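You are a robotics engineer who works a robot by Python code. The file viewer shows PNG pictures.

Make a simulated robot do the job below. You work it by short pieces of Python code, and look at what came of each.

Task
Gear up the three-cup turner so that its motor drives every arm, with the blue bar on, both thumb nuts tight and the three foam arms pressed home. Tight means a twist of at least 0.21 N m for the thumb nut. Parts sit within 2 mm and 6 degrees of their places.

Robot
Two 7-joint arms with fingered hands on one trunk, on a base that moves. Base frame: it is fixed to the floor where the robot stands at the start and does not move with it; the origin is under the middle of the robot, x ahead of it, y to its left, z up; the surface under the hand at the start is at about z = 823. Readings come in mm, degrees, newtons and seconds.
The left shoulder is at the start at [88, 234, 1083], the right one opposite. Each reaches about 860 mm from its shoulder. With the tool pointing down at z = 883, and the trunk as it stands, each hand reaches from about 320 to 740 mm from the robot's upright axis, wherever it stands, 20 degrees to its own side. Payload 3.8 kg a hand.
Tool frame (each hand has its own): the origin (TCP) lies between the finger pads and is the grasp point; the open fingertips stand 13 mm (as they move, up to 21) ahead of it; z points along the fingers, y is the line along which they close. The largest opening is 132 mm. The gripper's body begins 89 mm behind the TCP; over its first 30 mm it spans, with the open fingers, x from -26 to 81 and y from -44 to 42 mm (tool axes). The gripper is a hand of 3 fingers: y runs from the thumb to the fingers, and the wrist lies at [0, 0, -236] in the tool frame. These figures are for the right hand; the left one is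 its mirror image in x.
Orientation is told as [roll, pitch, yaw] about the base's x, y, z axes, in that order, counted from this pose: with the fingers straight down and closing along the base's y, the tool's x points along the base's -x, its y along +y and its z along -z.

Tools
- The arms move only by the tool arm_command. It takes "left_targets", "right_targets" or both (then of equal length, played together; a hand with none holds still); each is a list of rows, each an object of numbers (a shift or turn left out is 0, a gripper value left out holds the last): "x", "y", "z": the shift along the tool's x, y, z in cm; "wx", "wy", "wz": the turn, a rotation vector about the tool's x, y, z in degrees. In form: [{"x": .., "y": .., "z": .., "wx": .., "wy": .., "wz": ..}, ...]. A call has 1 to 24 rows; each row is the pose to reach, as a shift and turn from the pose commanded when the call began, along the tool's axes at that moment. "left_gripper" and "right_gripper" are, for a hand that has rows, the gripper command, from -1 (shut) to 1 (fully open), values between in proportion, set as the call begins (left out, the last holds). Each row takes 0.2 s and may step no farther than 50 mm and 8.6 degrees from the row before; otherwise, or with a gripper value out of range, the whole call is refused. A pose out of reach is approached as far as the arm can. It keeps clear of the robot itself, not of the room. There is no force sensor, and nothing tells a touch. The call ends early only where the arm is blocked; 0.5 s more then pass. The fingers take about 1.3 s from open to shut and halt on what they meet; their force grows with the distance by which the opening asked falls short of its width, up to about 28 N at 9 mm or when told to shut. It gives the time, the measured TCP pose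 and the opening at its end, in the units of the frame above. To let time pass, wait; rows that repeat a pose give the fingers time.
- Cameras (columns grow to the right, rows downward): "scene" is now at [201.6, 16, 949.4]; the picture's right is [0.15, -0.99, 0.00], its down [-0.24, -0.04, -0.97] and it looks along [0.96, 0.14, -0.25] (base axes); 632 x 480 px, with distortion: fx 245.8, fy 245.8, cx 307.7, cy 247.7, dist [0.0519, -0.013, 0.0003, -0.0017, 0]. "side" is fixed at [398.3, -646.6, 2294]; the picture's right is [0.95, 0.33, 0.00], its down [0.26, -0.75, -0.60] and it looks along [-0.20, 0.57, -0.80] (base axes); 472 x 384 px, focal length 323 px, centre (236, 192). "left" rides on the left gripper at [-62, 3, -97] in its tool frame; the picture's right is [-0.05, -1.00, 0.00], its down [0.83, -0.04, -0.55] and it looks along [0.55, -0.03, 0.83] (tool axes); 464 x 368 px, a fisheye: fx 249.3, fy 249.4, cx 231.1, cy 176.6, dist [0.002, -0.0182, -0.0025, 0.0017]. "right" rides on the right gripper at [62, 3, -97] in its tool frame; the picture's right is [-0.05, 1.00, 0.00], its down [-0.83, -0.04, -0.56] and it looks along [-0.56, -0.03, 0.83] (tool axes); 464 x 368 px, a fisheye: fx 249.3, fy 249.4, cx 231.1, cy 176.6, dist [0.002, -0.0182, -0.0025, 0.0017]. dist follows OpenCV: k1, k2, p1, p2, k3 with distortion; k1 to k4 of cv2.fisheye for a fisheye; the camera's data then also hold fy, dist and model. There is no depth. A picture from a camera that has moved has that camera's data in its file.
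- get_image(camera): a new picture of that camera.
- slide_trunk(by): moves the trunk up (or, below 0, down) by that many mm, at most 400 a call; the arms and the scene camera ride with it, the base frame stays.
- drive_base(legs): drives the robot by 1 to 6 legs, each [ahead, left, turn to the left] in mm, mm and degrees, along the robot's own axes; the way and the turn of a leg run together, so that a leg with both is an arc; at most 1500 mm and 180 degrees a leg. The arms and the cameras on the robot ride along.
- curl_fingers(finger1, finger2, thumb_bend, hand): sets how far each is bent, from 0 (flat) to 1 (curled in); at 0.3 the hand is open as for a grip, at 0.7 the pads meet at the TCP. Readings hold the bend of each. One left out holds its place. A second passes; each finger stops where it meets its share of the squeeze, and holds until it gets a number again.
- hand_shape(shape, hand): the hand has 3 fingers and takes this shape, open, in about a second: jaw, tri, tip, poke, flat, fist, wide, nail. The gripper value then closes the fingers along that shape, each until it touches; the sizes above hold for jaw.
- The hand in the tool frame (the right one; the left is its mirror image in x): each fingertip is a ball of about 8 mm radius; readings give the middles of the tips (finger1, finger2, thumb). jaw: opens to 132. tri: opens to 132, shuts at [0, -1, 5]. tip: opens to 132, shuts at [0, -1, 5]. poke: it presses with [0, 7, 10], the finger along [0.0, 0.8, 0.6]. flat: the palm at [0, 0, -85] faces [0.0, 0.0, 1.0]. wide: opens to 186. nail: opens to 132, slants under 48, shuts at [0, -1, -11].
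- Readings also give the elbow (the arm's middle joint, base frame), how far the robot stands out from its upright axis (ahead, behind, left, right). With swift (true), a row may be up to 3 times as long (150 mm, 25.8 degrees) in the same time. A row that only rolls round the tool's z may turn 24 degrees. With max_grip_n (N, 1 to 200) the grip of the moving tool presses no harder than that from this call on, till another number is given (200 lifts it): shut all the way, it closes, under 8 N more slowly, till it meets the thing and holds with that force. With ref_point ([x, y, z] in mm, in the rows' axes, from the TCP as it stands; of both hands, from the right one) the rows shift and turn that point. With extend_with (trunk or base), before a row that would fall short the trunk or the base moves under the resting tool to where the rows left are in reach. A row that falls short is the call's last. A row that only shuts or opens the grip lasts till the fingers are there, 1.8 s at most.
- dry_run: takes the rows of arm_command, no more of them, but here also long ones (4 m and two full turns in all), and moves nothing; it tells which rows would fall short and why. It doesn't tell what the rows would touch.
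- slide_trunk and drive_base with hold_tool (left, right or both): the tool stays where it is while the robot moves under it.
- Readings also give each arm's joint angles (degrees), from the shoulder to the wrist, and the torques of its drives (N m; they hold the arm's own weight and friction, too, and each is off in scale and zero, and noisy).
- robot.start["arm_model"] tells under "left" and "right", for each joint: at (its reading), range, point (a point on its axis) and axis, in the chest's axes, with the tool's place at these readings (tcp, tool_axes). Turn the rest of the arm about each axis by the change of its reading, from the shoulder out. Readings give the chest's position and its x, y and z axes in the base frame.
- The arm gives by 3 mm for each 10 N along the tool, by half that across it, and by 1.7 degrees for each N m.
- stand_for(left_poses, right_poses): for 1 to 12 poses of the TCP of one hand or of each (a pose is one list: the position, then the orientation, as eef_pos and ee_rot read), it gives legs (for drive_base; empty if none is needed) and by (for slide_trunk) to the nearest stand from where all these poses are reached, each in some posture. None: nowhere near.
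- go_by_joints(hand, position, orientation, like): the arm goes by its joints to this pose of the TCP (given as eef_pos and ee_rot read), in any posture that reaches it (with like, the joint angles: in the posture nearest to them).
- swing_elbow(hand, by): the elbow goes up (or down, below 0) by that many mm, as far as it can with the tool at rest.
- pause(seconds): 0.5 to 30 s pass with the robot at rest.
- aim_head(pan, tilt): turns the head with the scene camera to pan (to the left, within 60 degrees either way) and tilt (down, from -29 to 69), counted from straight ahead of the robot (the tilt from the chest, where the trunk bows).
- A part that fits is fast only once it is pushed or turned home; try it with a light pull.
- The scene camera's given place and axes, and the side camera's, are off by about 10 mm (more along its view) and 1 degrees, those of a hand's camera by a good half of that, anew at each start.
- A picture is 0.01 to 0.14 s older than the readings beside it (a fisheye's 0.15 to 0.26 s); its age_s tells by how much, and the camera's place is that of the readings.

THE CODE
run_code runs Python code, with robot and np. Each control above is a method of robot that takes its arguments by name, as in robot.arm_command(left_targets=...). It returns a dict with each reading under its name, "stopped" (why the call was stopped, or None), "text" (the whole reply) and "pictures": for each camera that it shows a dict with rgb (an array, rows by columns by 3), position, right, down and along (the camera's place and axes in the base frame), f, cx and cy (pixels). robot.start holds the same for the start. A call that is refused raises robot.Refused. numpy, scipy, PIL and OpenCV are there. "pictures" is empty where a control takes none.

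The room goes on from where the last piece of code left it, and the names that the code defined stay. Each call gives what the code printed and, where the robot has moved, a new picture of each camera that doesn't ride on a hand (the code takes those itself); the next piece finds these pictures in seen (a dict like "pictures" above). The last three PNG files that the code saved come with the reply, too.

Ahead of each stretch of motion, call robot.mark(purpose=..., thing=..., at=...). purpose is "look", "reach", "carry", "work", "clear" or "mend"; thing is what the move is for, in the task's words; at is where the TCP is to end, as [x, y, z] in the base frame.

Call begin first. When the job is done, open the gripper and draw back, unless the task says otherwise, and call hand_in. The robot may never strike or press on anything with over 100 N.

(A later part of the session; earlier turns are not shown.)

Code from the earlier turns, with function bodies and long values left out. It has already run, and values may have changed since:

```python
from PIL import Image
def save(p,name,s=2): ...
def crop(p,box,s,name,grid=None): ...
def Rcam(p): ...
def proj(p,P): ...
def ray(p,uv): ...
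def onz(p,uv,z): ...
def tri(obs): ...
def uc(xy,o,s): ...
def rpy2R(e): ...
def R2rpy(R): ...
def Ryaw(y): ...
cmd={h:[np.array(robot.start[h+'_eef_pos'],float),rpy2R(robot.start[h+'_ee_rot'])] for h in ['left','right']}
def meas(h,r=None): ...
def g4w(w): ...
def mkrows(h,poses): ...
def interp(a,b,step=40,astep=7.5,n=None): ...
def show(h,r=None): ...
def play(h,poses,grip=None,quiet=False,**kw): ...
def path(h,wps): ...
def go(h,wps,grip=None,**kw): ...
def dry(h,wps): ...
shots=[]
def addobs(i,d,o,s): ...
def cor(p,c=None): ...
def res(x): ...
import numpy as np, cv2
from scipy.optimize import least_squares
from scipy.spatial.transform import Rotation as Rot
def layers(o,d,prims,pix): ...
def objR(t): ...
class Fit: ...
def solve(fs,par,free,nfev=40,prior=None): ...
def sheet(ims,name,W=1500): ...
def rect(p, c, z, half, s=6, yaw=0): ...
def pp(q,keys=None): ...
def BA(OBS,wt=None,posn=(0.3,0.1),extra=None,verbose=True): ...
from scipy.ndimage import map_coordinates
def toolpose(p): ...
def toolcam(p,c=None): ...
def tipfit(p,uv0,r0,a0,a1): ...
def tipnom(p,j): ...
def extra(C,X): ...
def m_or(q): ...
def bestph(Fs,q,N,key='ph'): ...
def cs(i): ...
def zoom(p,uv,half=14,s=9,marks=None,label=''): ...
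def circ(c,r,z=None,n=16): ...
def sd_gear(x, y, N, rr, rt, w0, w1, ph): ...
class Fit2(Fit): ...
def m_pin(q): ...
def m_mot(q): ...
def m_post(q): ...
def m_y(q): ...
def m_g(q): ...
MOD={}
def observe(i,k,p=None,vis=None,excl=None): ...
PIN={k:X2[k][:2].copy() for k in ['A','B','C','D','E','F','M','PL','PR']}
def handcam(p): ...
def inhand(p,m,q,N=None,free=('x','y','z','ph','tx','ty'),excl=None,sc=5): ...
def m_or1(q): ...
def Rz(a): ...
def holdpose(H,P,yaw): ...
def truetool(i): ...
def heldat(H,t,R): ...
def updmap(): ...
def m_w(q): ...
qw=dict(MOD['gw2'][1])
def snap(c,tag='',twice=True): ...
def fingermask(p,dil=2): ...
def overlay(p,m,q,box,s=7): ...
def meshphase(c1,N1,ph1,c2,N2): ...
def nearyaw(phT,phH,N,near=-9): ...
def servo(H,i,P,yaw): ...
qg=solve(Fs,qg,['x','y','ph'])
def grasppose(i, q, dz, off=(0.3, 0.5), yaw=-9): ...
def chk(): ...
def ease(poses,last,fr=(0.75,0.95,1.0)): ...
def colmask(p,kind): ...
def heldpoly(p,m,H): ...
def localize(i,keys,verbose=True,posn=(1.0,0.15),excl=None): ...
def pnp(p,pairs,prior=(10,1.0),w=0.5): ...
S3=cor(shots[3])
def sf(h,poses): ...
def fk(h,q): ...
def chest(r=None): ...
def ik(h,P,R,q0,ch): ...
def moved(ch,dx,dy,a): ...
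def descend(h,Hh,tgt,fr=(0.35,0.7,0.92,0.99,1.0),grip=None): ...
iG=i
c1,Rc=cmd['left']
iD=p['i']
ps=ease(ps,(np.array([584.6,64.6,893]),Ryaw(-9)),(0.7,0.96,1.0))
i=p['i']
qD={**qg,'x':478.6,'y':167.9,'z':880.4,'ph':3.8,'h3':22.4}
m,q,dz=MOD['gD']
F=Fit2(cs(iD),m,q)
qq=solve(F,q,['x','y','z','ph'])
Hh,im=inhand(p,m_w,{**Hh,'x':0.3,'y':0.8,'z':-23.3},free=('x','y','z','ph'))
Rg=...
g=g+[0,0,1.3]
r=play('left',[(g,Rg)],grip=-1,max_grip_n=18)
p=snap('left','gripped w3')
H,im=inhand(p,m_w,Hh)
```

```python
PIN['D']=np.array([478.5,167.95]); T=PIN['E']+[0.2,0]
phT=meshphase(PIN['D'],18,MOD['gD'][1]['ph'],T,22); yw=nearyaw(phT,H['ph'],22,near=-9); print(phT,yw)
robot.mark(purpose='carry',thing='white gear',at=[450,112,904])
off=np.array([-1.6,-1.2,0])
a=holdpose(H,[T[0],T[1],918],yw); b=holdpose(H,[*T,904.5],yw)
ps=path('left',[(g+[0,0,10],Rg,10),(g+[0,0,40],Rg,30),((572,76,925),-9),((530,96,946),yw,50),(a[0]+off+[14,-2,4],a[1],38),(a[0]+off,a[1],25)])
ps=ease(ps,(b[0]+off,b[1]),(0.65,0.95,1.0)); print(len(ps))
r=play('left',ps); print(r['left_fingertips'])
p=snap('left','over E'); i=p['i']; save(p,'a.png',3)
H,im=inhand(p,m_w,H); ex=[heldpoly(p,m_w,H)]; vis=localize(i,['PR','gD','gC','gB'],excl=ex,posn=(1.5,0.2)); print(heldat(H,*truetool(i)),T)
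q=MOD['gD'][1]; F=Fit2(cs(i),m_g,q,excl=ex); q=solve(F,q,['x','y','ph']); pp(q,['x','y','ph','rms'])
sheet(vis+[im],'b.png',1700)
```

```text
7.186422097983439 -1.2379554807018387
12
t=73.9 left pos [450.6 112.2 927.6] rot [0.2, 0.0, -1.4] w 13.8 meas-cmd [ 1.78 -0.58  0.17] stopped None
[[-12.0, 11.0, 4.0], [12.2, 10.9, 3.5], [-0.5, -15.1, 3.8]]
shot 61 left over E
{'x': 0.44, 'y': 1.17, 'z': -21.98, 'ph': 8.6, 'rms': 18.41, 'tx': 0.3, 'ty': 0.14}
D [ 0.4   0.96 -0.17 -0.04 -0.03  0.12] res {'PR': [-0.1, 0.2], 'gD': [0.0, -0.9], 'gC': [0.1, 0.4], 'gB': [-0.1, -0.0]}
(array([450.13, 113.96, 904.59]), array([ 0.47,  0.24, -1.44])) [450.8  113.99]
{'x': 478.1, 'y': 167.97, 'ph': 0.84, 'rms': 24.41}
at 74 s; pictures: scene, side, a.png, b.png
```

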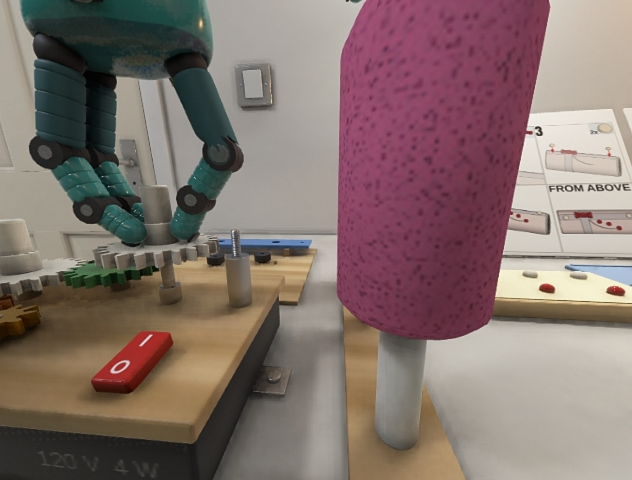

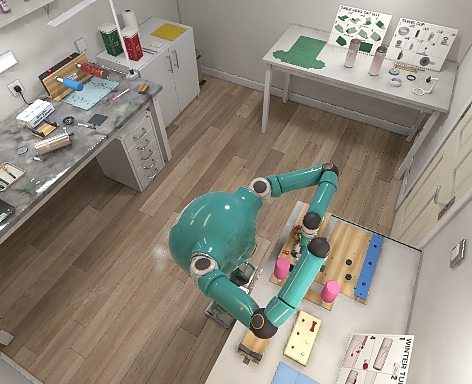

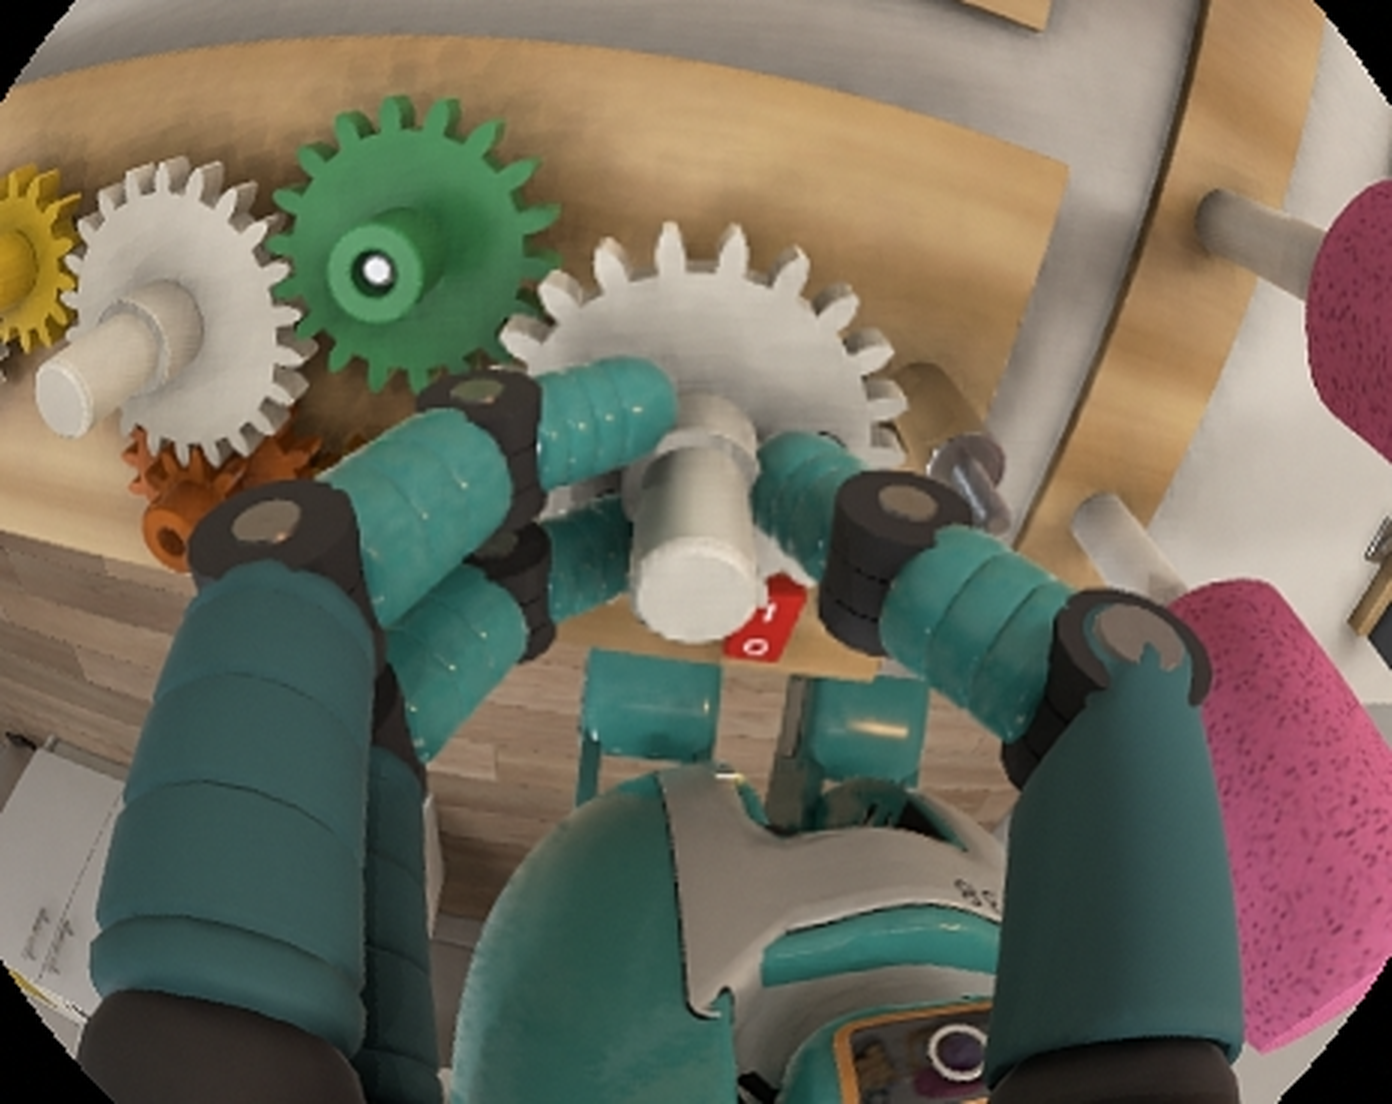

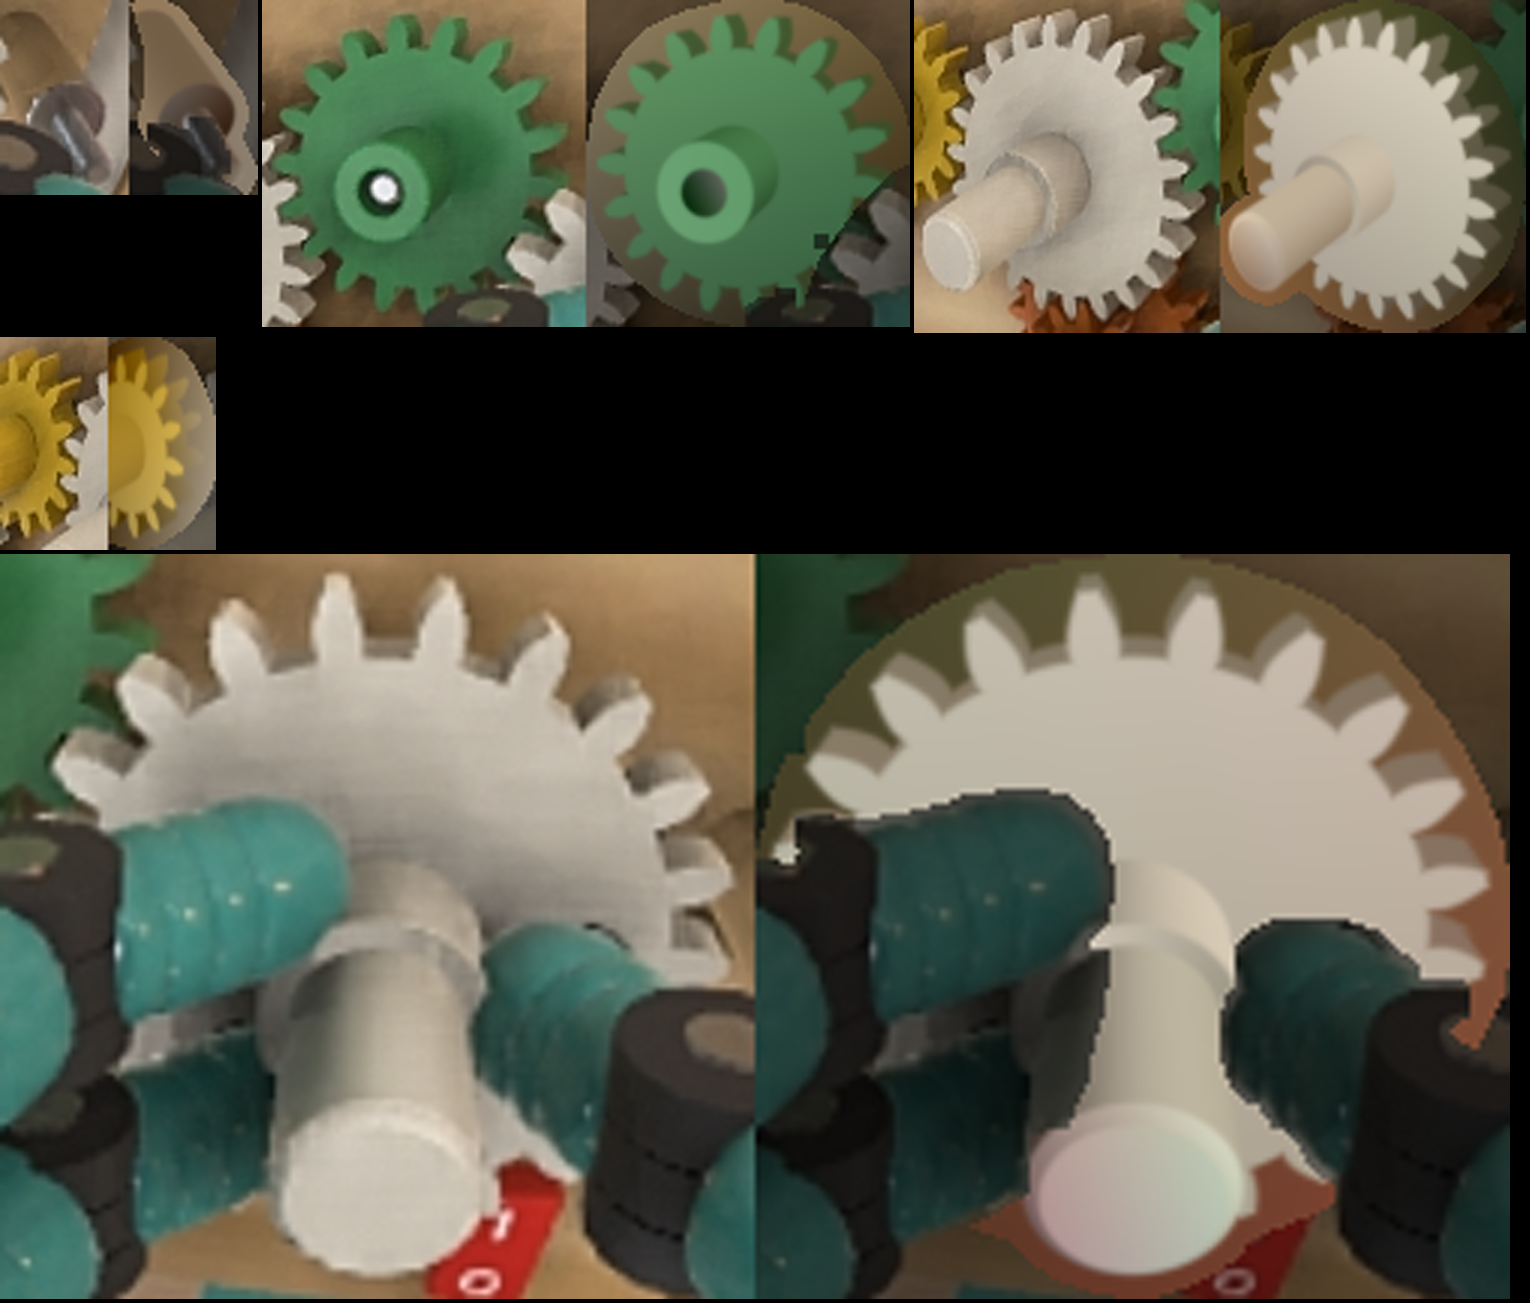

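```python
yw=nearyaw(phT,H['ph'],22,near=-2); i0=i
poses=[servo(H,i0,[450.6,114.0,z],yw) for z in (903,900,896,892,891)]
r=play('left',poses); print(r['left_joint torques'])
p=snap('left','on E'); i=p['i']
H,im=inhand(p,m_w,H); vis=localize(i,['gD','gC','gB'],excl=ex,posn=(1.5,0.2)); h_=heldat(H,*truetool(i)); print(h_,T,(h_[1][2]+H['ph'])%(360/22))
if h_[0][2]<893:
    c1,Rc=cmd['left']
    r=play('left',[(c1+[0,0,-4],Rc),(c1+[0,0,-8],Rc),(c1+[0,0,-11.0],Rc),(c1+[0,0,-11.6],Rc)]); print(r['left_joint torques'])
    p=snap('left','seated E'); i=p['i']
    H,im=inhand(p,m_w,H); vis=localize(i,['gD','gC'],excl=ex,posn=(1.5,0.2)); print(heldat(H,*truetool(i)),T)
save(p,'a.png',2)
```

```text
t=75.2 left pos [451.1 112.4 914.5] rot [-0.4, -0.5, -1.2] w 13.8 meas-cmd [ 1.9  -0.6   0.66] stopped None
[11.53, 4.24, 4.66, -1.41, -0.05, -0.08, 0.04]
shot 62 left on E
{'x': 0.36, 'y': 1.16, 'z': -22.07, 'ph': 8.66, 'rms': 16.49, 'tx': 0.28, 'ty': 0.22}
D [-0.16  0.62 -0.37 -0.03  0.03 -0.12] res {'gD': [-0.1, -0.3], 'gC': [0.1, 0.6], 'gB': [-0.0, -0.1]}
(array([451.37, 113.93, 891.83]), array([-0.08, -0.2 , -1.17])) [450.8  113.99] 7.491379017920581
t=76.1 left pos [450.1 113.1 902.7] rot [-0.4, -0.5, -1.2] w 13.9 meas-cmd [0.9  0.1  0.46] stopped None
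[10.64, 4.26, 4.12, -1.02, -0.12, -0.15, 0.06]
shot 63 left seated E
{'x': 0.38, 'y': 1.14, 'z': -22.14, 'ph': 8.66, 'rms': 17.64, 'tx': 0.3, 'ty': 0.16}
D [ 0.08 -0.51 -0.32  0.01  0.08 -0.25] res {'gD': [-0.1, -0.4], 'gC': [0.1, 0.5]}
(array([451.51, 113.77, 881.31]), array([-0.03, -0.25, -1.09])) [450.8  113.99]
at 76 s; pictures: scene, side, a.png
```

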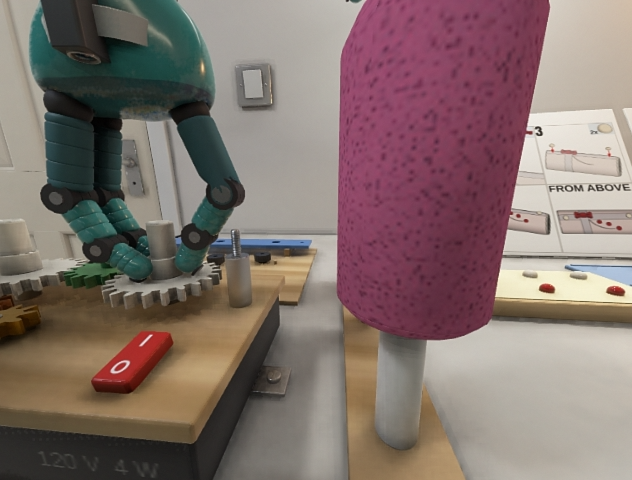

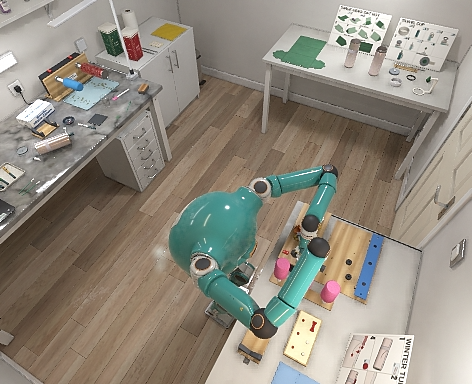

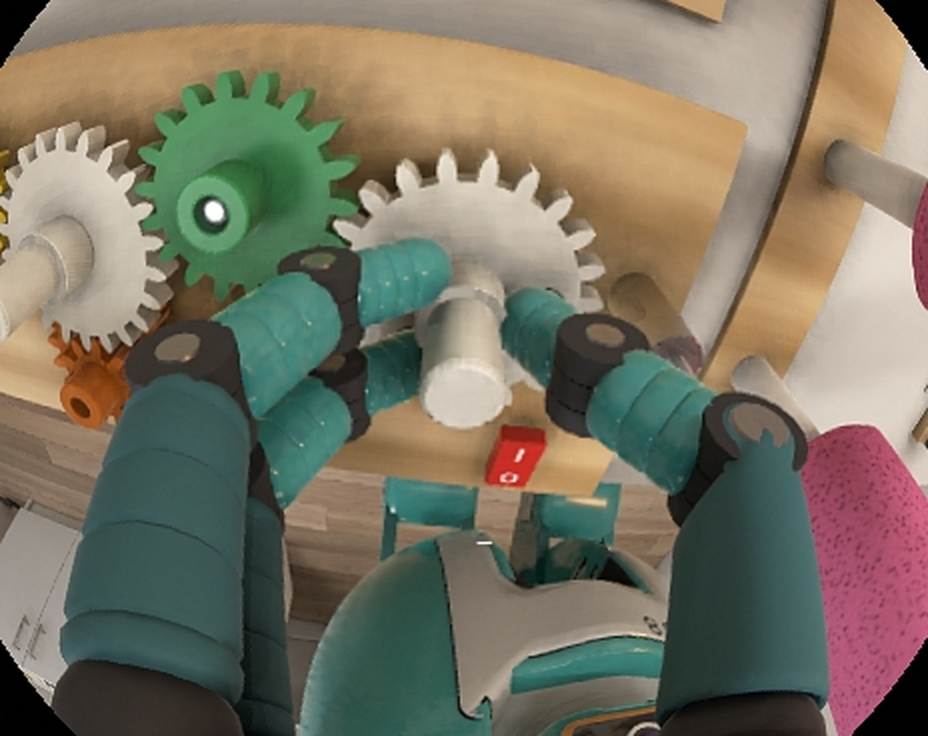

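```python
robot.mark(purpose='clear',thing='white gear',at=[458,118,960])
c1,Rc=cmd['left']
r=play('left',[(c1+[0,0,0.5],Rc),(c1+[0,0,2],Rc),(c1+[0,0,5],Rc),(c1+[0,0,18],Rc),(c1+[0,1,42],Ryaw(-1)),(c1+[4,3,58],Ryaw(0)),(c1+[6,4,61],Ryaw(1))],grip=g4w(26)); print(r['left_fingertips'])
p=snap('left','after E'); save(p,'a.png',2); iE=p['i']
qE={**qw,'x':451,'y':113.9,'z':880.4,'ph':7.4}; MOD['gE']=(m_w,qE,10)
vis=localize(iE,['gD','gC','gB','PR'],posn=(1.5,0.2))
for k in ('gE','gD','gC'):
    m,q,dz=MOD[k]; F=Fit2(cs(iE),m,q); qq=solve(F,q,['x','y','z','ph']); pp(qq,['x','y','z','ph','rms']); q['ph']=qq['ph']
MOD['gw1'][1].update(ph=15.8); MOD['gg'][1].update(h3=22.4)
vis=localize(43,['gw1','gg','gw3','gB','gC'],posn=(1.5,0.2)); vis=localize(iG,['gg','gB','gC','gA'],posn=(1.5,0.2))
def rectw(p,c,z,hx,hy,s=4):
    gx=(np.arange(int(2*hx*s))+0.5)/s-hx; gy=(np.arange(int(2*hy*s))+0.5)/s-hy; U,V=np.meshgrid(gy,gx)
    P=np.c_[-V.ravel(),-U.ravel(),0*U.ravel()]@Rz(-8.83).T+[c[0],c[1],z]; uv=proj(p,P).astype(np.float32)
    return cv2.remap(p['rgb'],uv[:,0].reshape(U.shape),uv[:,1].reshape(U.shape),cv2.INTER_CUBIC)
sheet([rectw(q,(773,177),847,42,195,4) for q in (cs(43),cs(iG),cs(1),S3)],'b.png',1600)
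```

```text
t=78.5 left pos [455.3 116.8 965. ] rot [0.0, -0.2, 1.0] w 25.0 meas-cmd [ 0.1  -0.2   1.76] stopped None
[[-12.3, 21.2, 5.1], [12.6, 20.2, 4.6], [0.5, -22.6, 4.0]]
shot 64 left after E
D [-0.12  0.59  2.69 -0.05 -0.15  0.54] res {'gD': [0.3, -1.0], 'gC': [0.1, 0.2], 'gB': [-0.1, -0.0], 'PR': [-0.4, 0.4]}
{'x': 450.99, 'y': 114.1, 'z': 881.61, 'ph': 8.8, 'rms': 18.46}
{'x': 477.86, 'y': 168.27, 'z': 879.9, 'ph': 0.33, 'rms': 34.91}
{'x': 468.76, 'y': 227.23, 'z': 881.17, 'ph': 6.24, 'rms': 22.46}
D [-1.29 -1.87 -0.42  0.01 -0.24 -0.03] res {'gw1': [0.1, -0.2], 'gg': [-0.1, 0.2], 'gw3': [0.1, -0.3], 'gB': [0.0, 1.9], 'gC': [-0.2, -0.4]}
D [-0.74 -0.93  0.19  0.09 -0.01  0.04] res {'gg': [-0.0, 0.0], 'gB': [0.1, 0.0], 'gC': [0.3, 0.0], 'gA': [-0.4, -0.2]}
at 79 s; pictures: scene, side, a.png, b.png
```

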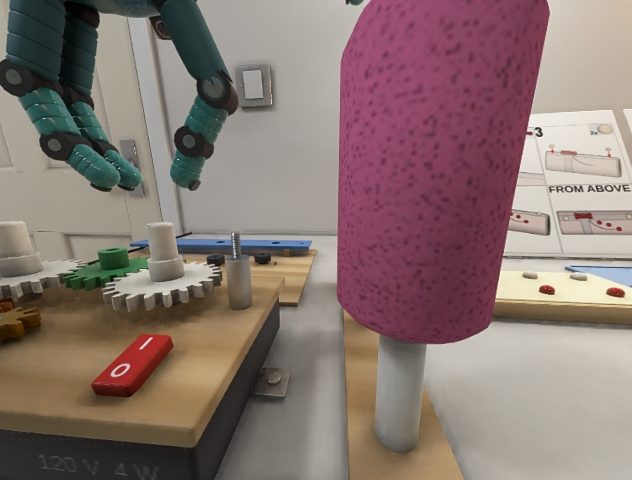

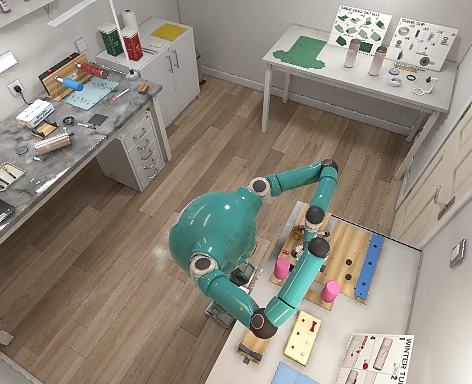

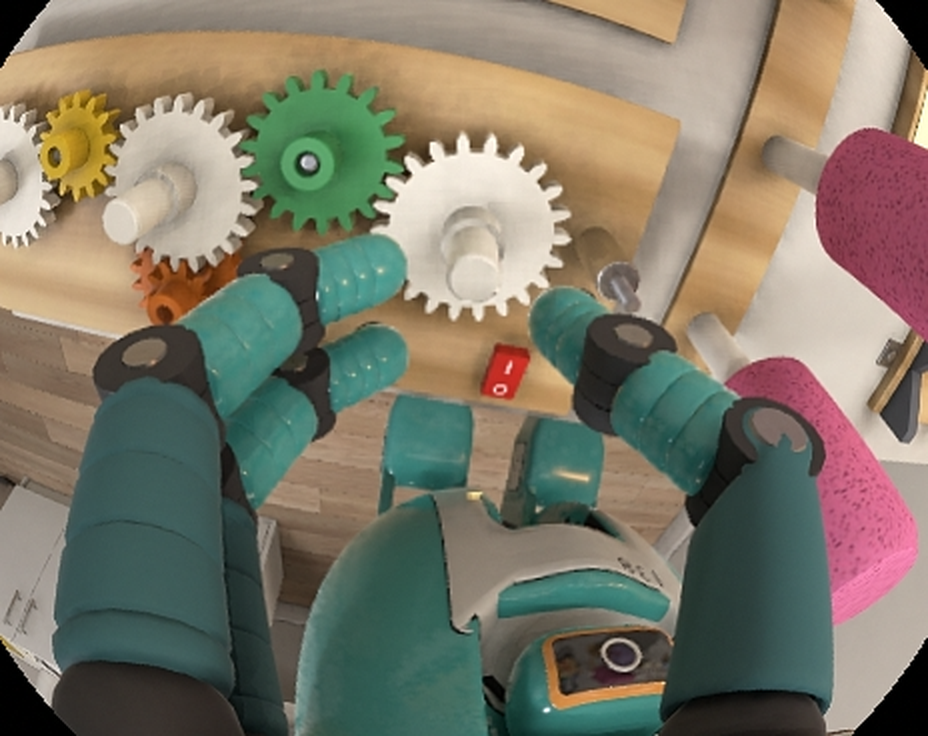

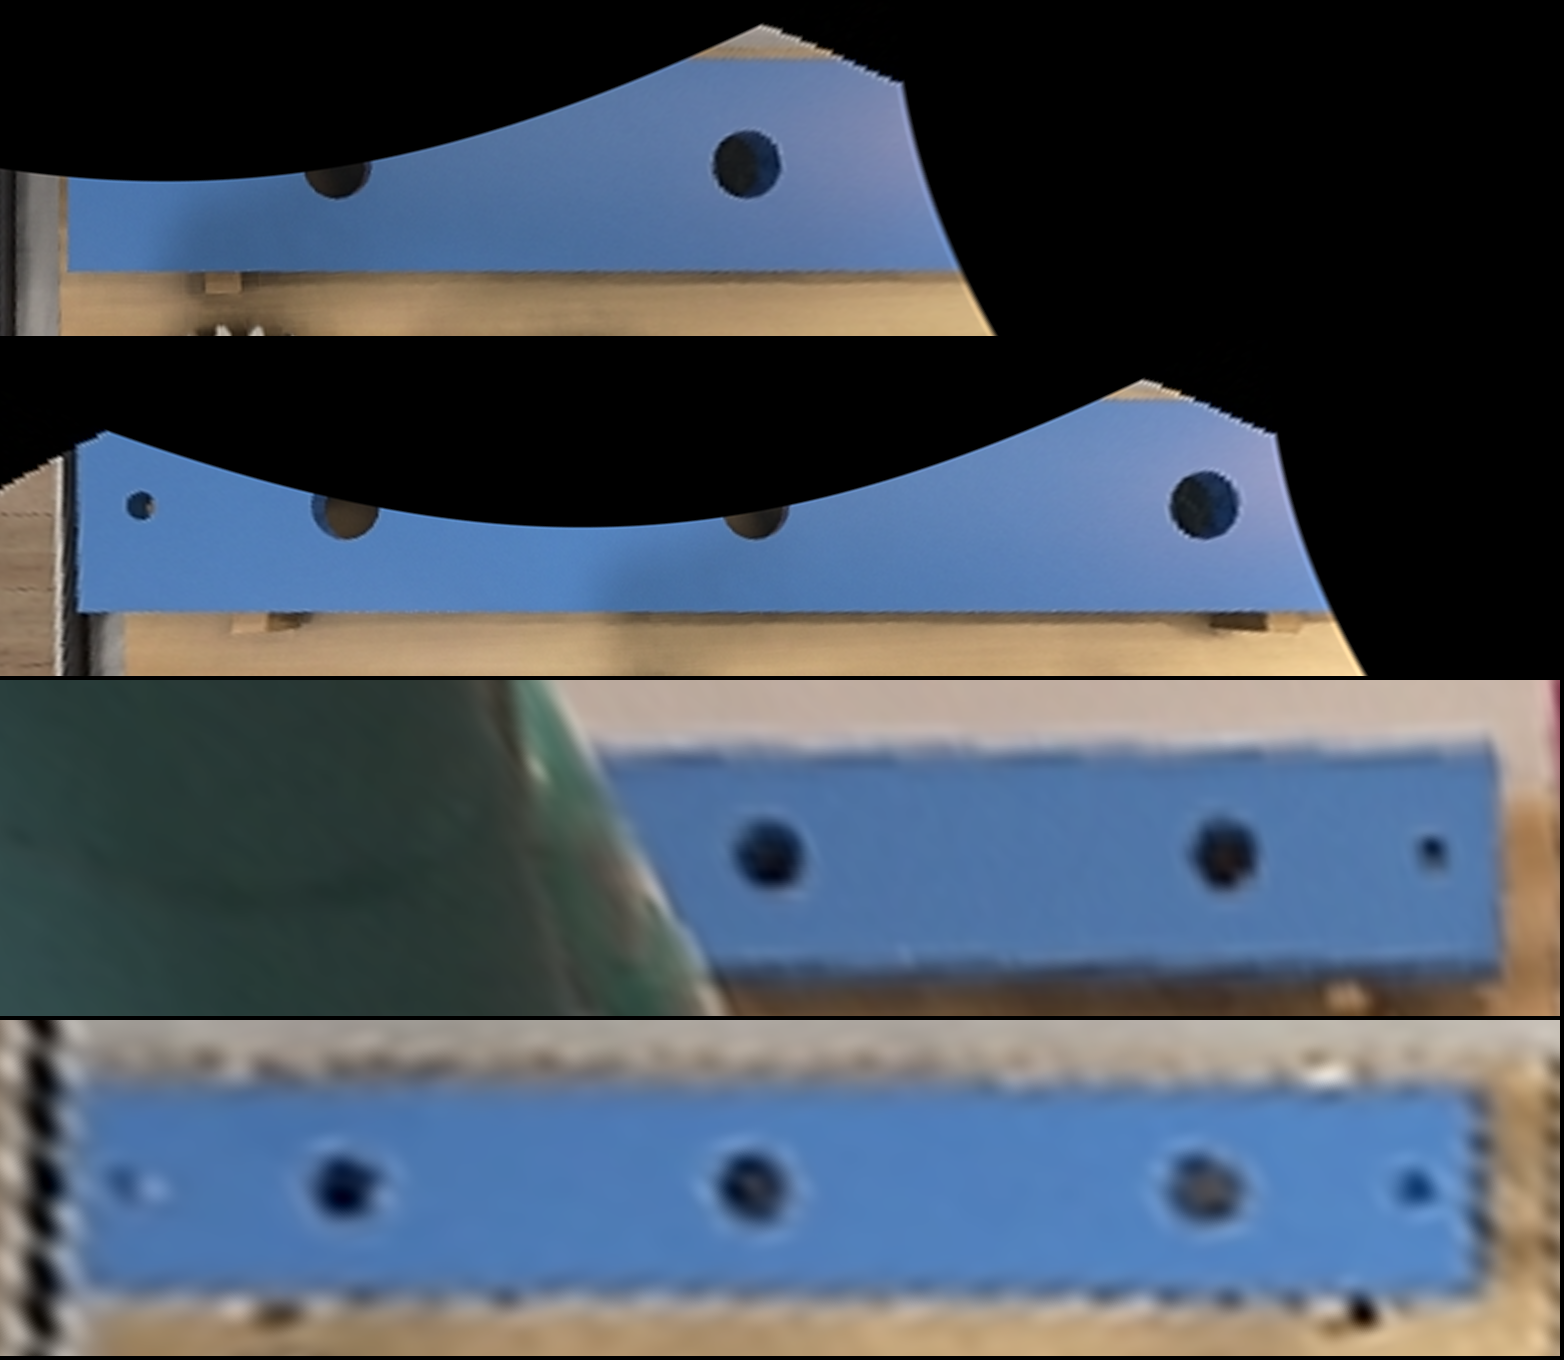

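```python
robot.mark(purpose='reach',thing='blue bar',at=[768,146,846])
dry('left',[((620,135,960),45),((767,146,915),81.2),((768,146,846),81.2)])
ps=path('left',[((700,140,945),62,40),((766,146,915),81.2,35)]); ps=ease(ps,(np.array([768,146,893]),Ryaw(81.2)),(0.7,0.96,1.0)); print(len(ps))
r=play('left',ps,grip=g4w(78)); print(r['left_joint angles'],r['left_fingertips'])
p=snap('left','above bar'); i=p['i']; save(p,'a.png',3)
```

```text
every row is in reach
left fingertips at the last pose, as now bent (base frame): [[750.0, 162.0, 842.0], [747.0, 138.0, 842.0], [791.0, 144.0, 843.0]]
15
t=81.7 left pos [768.9 146.8 894.6] rot [-0.1, 0.0, 81.1] w 78.1 meas-cmd [0.9 0.8 1.6] stopped None
[113.9, 50.7, -74.9, 51.6, -86.2, 93.4, 28.4] [[-11.6, 46.2, 5.5], [11.9, 47.5, 6.3], [0.2, -47.5, 3.9]]
shot 65 left above bar
at 82 s; pictures: scene, side, a.png
```

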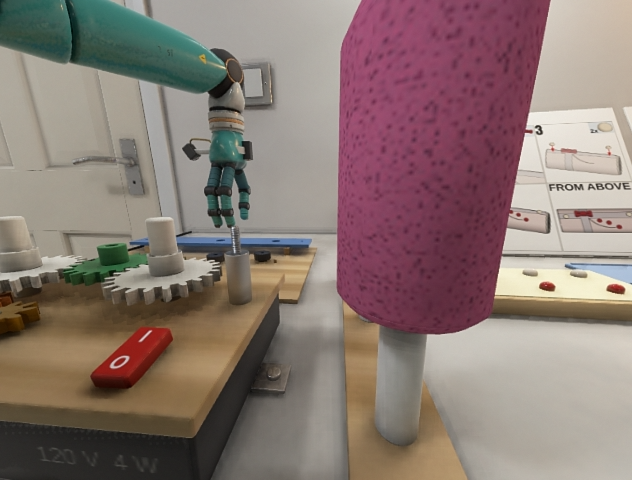

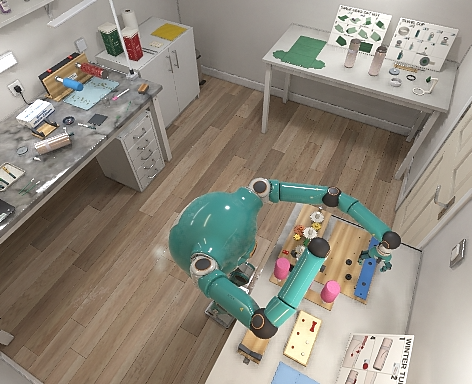

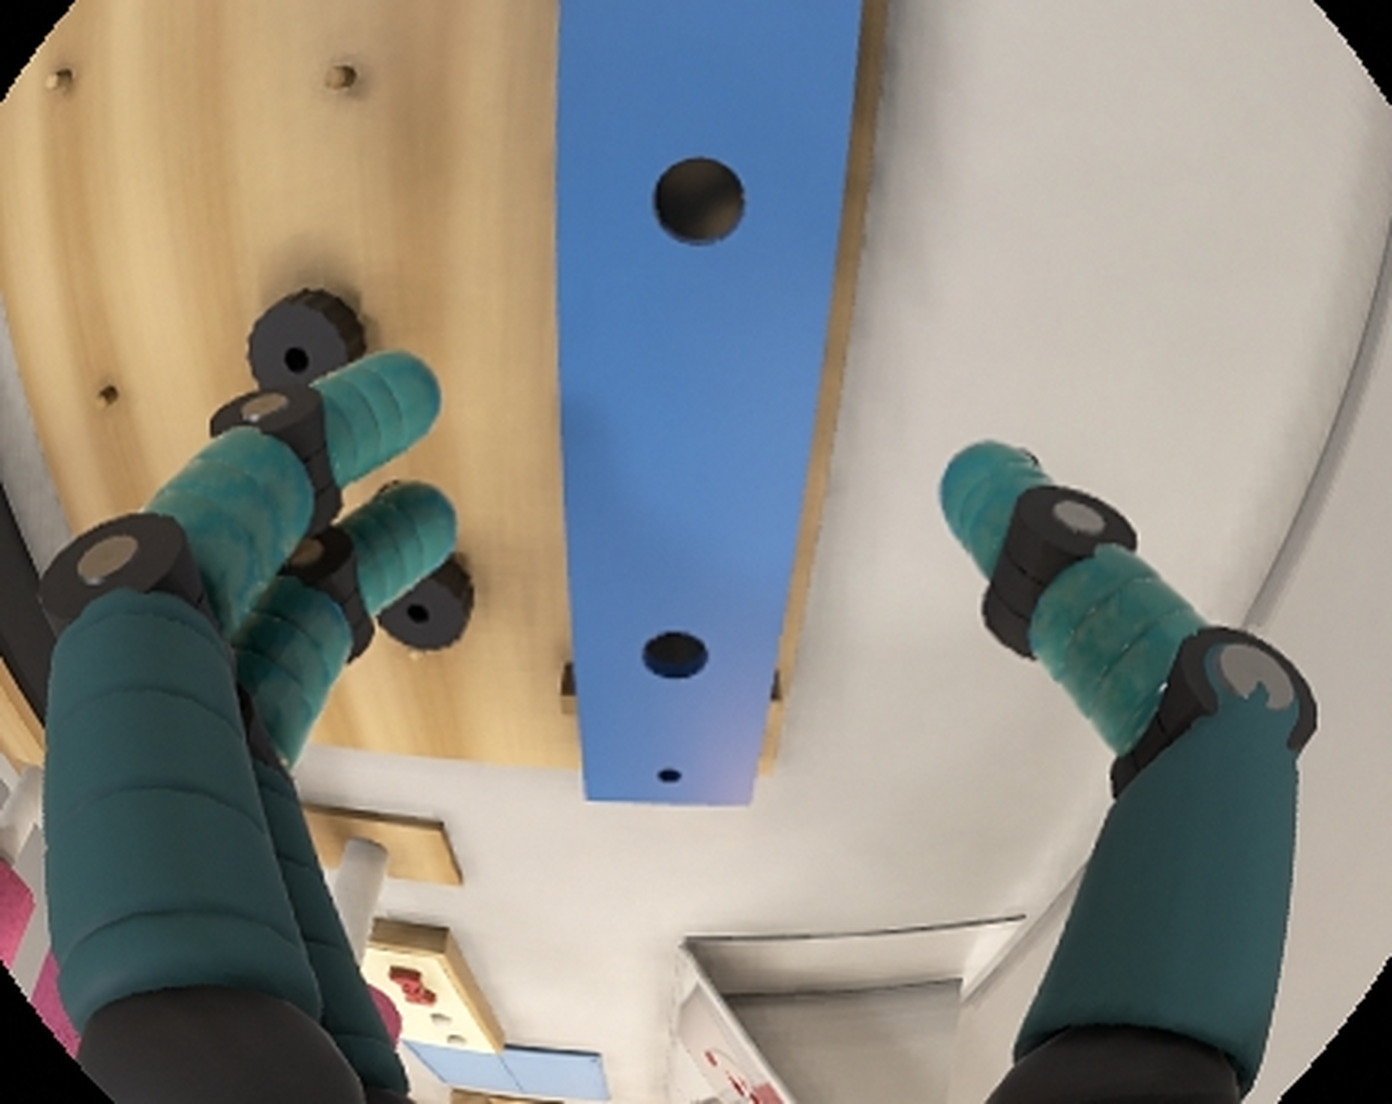

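```python
BARD=dict(W=54.3,rb=8.6,rs=3.5,e=16.0,u3=-115.0,uR=-167.5)
def barR(q): return Rot.from_euler('xyz',[q['rx'],q['ry'],q['rz']],degrees=True).as_matrix()
def barpts(q):
    # bar frame: x along the bar toward its left end, origin at the middle hole on the top face
    P=[];N=[];K=[]
    for u,r in [(0,q['rb']),(q['u3'],q['rb']),(q['uR'],q['rs']),(105.1,q['rb']),(157.6,q['rs'])]:
        for a in np.linspace(0,2*np.pi,32 if r>5 else 14,endpoint=False):
            n=np.array([np.cos(a),np.sin(a),0]); P.append(np.array([u,0,0])+r*n); N.append(-n); K.append(0)
    for u in np.arange(-178,168,3.0):
        for s_ in (1,-1): P.append([u,s_*q['W']/2,0]); N.append([0,s_,0]); K.append(1)
    for v in np.arange(-24,25,4.0): P.append([q['uR']-q['e'],v,0]); N.append([-1,0,0]); K.append(1)
    return np.array(P,float),np.array(N,float),np.array(K)
def fitbar(cam,q,free,iters=(6,3,2,1.5),excl=None,prior=None):
    im=cam['rgb'].astype(float); ch=[cv2.GaussianBlur(im[...,2],(0,0),0.6),cv2.GaussianBlur(im[...,2]-im[...,0],(0,0),0.6)]
    R_,G_,B_=im[...,0],im[...,1],im[...,2]
    fm=cv2.dilate(cv2.morphologyEx(((G_-R_>12)&(B_-G_<10)&(B_-R_>6)).astype(np.uint8),cv2.MORPH_OPEN,np.ones((3,3),np.uint8)),np.ones((9,9),np.uint8))>0
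    if excl is not None:
        e=np.zeros(fm.shape,np.uint8)
        for poly in excl: cv2.fillPoly(e,[np.round(poly).astype(np.int32)],1)
        fm|=e>0
    q=dict(q)
    def pr(q,P): return proj(cam,P@barR(q).T+[q['x'],q['y'],q['z']])
    for rng in iters:
        P,N,K=barpts(q); uv=pr(q,P); Tn=np.cross([0,0,1],N); t=pr(q,P+0.3*Tn)-uv; n=np.c_[t[:,1],-t[:,0]]; n/=np.linalg.norm(n,axis=1)[:,None]
        n*=np.sign(((pr(q,P+0.3*N)-uv)*n).sum(1))[:,None]; idx=[];E=[]
        ts=np.arange(-rng-1,rng+1.01,0.25)
        for j in range(len(P)):
            u,v=uv[j]
            if not(3<u<im.shape[1]-4 and 3<v<im.shape[0]-4) or fm[int(v),int(u)] or np.hypot(u-231,v-177)>262: continue
            s_=uv[j]+np.outer(ts,n[j]); val=map_coordinates(ch[K[j]],[s_[:,1],s_[:,0]],order=3,prefilter=False); g=-(val[4:]-val[:-4])
            k=int(np.argmax(g))
            if g[k]<14 or k in(0,len(g)-1): continue
            dd=(g[k-1]-g[k+1])/(2*(g[k-1]-2*g[k]+g[k+1])); idx.append(j); E.append(uv[j]+n[j]*(ts[k+2]+dd*0.25))
        idx=np.array(idx);E=np.array(E)
        def f(x):
            qq={**q,**dict(zip(free,x))}; r=((pr(qq,barpts(qq)[0][idx])-E)*n[idx]).sum(1)
            return np.r_[r,[(qq[k]-v[0])/v[1]*0.3 for k,v in (prior or {}).items()]]
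        s=least_squares(f,[q[k] for k in free],loss='soft_l1',f_scale=0.3); q.update(zip(free,s.x))
    q['rms']=np.sqrt(np.mean(s.fun**2)); q['n']=len(idx); pp(q,list(free)+['rms','n'])
    sc=3; v=cv2.resize(cam['rgb'],None,fx=sc,fy=sc,interpolation=cv2.INTER_CUBIC)
    for e in pr(q,barpts(q)[0]): cv2.circle(v,(int((e[0]+.5)*sc),int((e[1]+.5)*sc)),1,(255,255,0),-1)
    for e in E: cv2.circle(v,(int((e[0]+.5)*sc),int((e[1]+.5)*sc)),1,(255,0,0),-1)
    return q,v
hc=handcam(shots[i]); h2=onz(hc,uc((699,201),(0,0),3),-50)[0]; print(h2)
qb={**BARD,'x':h2[0],'y':h2[1],'z':-50,'rx':0,'ry':0,'rz':0}
qb,v=fitbar(hc,qb,['x','y','z','rz'])
qb,v=fitbar(hc,qb,['x','y','z','rz','rx','ry','W','rb','rs','e'],iters=(2,1.5)); Image.fromarray(v).save('a.png'); iBar=i
```

```text
[ 34.89   1.58 -50.  ]
{'x': 34.76, 'y': 1.5, 'z': -50.18, 'rz': 0.04, 'rms': 0.14, 'n': 234.0}
{'W': 54.48, 'rb': 8.55, 'rs': 3.26, 'e': 15.83, 'x': 34.68, 'y': 1.5, 'z': -50.61, 'rx': -0.05, 'ry': 0.13, 'rz': 0.03, 'rms': 0.11, 'n': 234.0}
at 82 s; pictures: a.png
```

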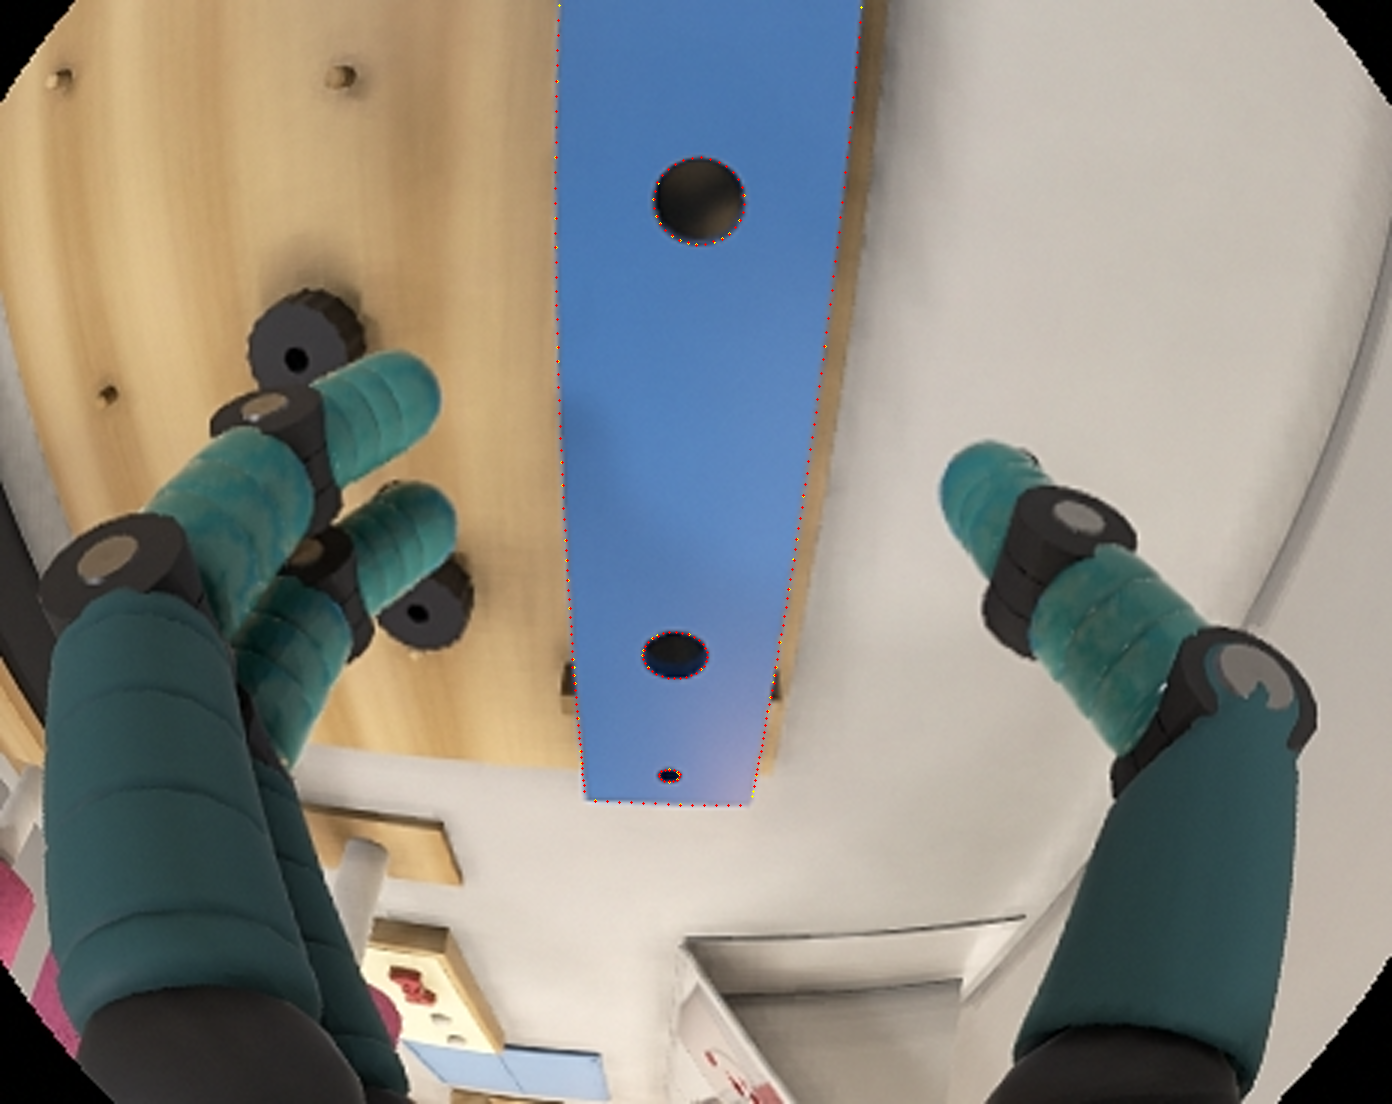

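```python
BARD.update(W=54.4,rb=8.55,rs=3.3,e=15.9)
r=descend('left',{'x':35,'y':qb['y'],'z':-50.3},(35,0.5,-1.4))
p=snap('left','at bar'); i=p['i']
qb,v=fitbar(handcam(p),{**qb,**BARD,'y':0.5,'z':-2,'rx':0,'ry':0},['x','y','z','rz','ry']); Image.fromarray(v).resize((928,736)).save('a.png')
crop(snap('scene'),(170,200,330,280),8,'b.png')
```

```text
t=82.9 left pos [767.9 148.3 845.4] rot [-0.1, 0.0, 81.1] w 78.1 meas-cmd [0.89 2.15 1.3 ] stopped None
shot 66 left at bar
{'x': 34.55, 'y': 0.4, 'z': 0.23, 'ry': 0.08, 'rz': 0.04, 'rms': 0.18, 'n': 225.0}
shot 67 scene
at 83 s; pictures: scene, side, a.png, b.png
```

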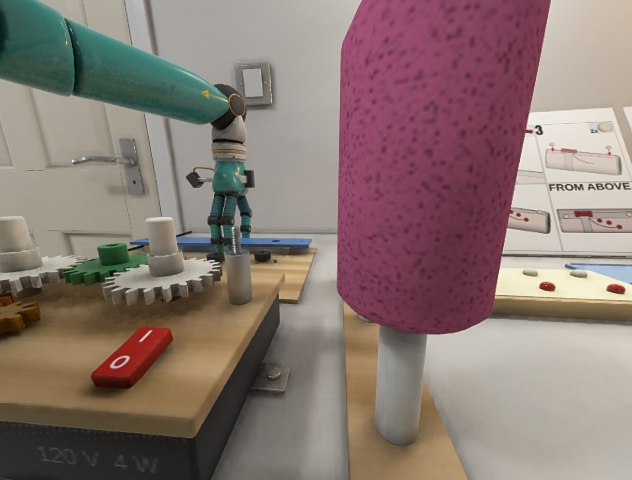

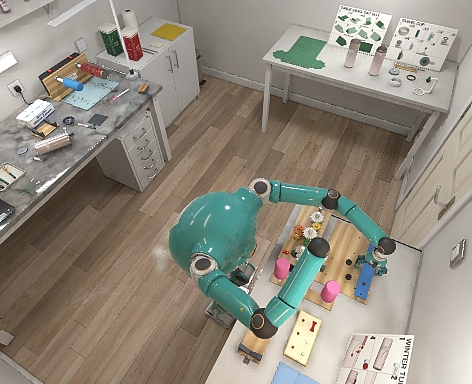

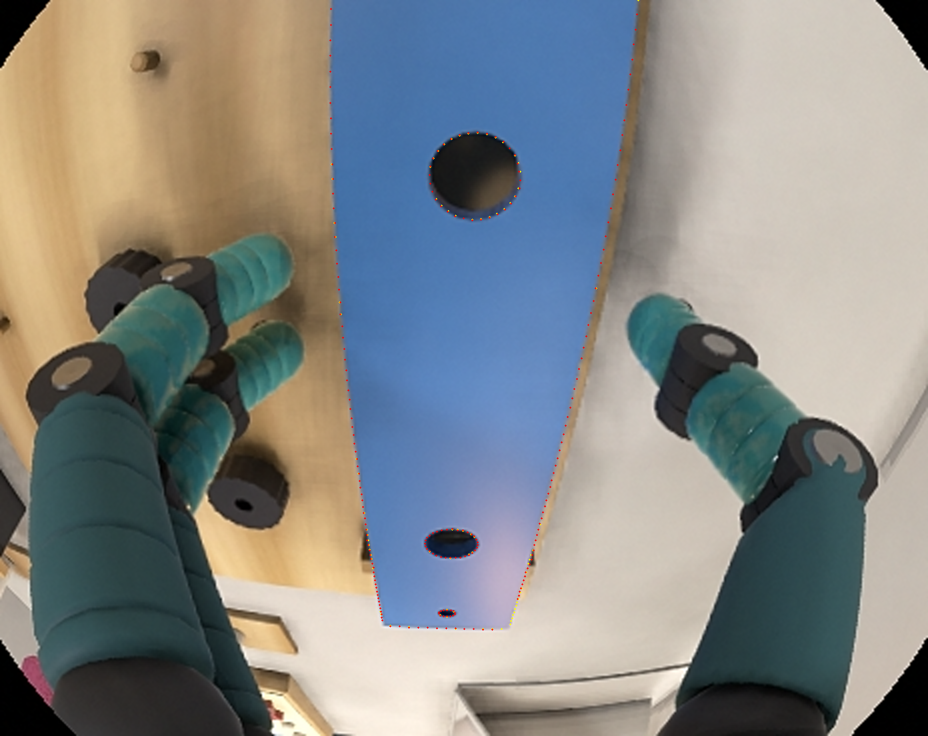

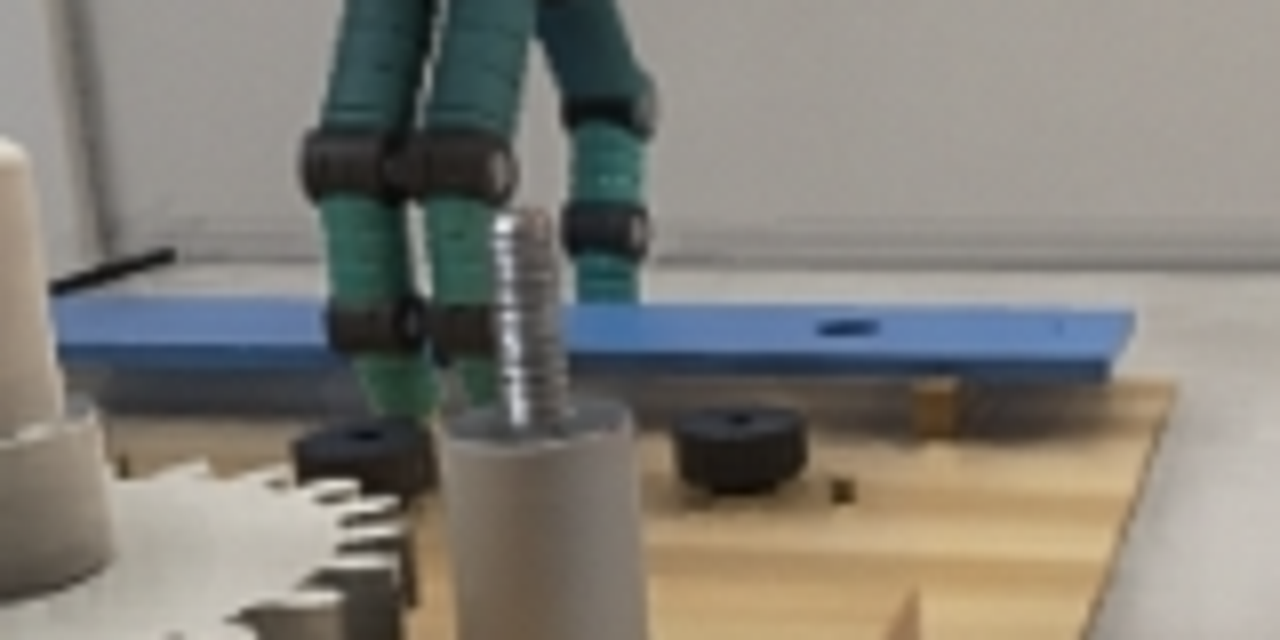

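```python
g,Rg=cmd['left']; g=g+[0,0,2.2]
r=play('left',[(g,Rg)])
r=play('left',[(g,Rg)],grip=-1,max_grip_n=200); print(r['left_fingertips'])
p=snap('left','gripped bar'); i=p['i']
qb,v=fitbar(handcam(p),{**qb,'z':-2},['x','y','z','rz','ry','rx']); Image.fromarray(v).resize((928,736)).save('a.png')
```

```text
t=83.4 left pos [767.7 145.9 846.3] rot [-0.1, 0.0, 81.1] w 78.1 meas-cmd [ 0.69 -0.25 -0.  ] stopped None
t=85.1 left pos [767.9 146.  845.9] rot [0.0, 0.0, 81.1] w 48.3 meas-cmd [ 0.89 -0.15 -0.4 ] stopped None
[[-12.0, 31.7, 5.3], [12.0, 32.4, 5.0], [0.6, -32.3, 4.2]]
shot 68 left gripped bar
{'x': 34.6, 'y': -0.16, 'z': -0.98, 'rx': 0.1, 'ry': 0.07, 'rz': 0.01, 'rms': 0.16, 'n': 205.0}
at 85 s; pictures: scene, side, a.png
```

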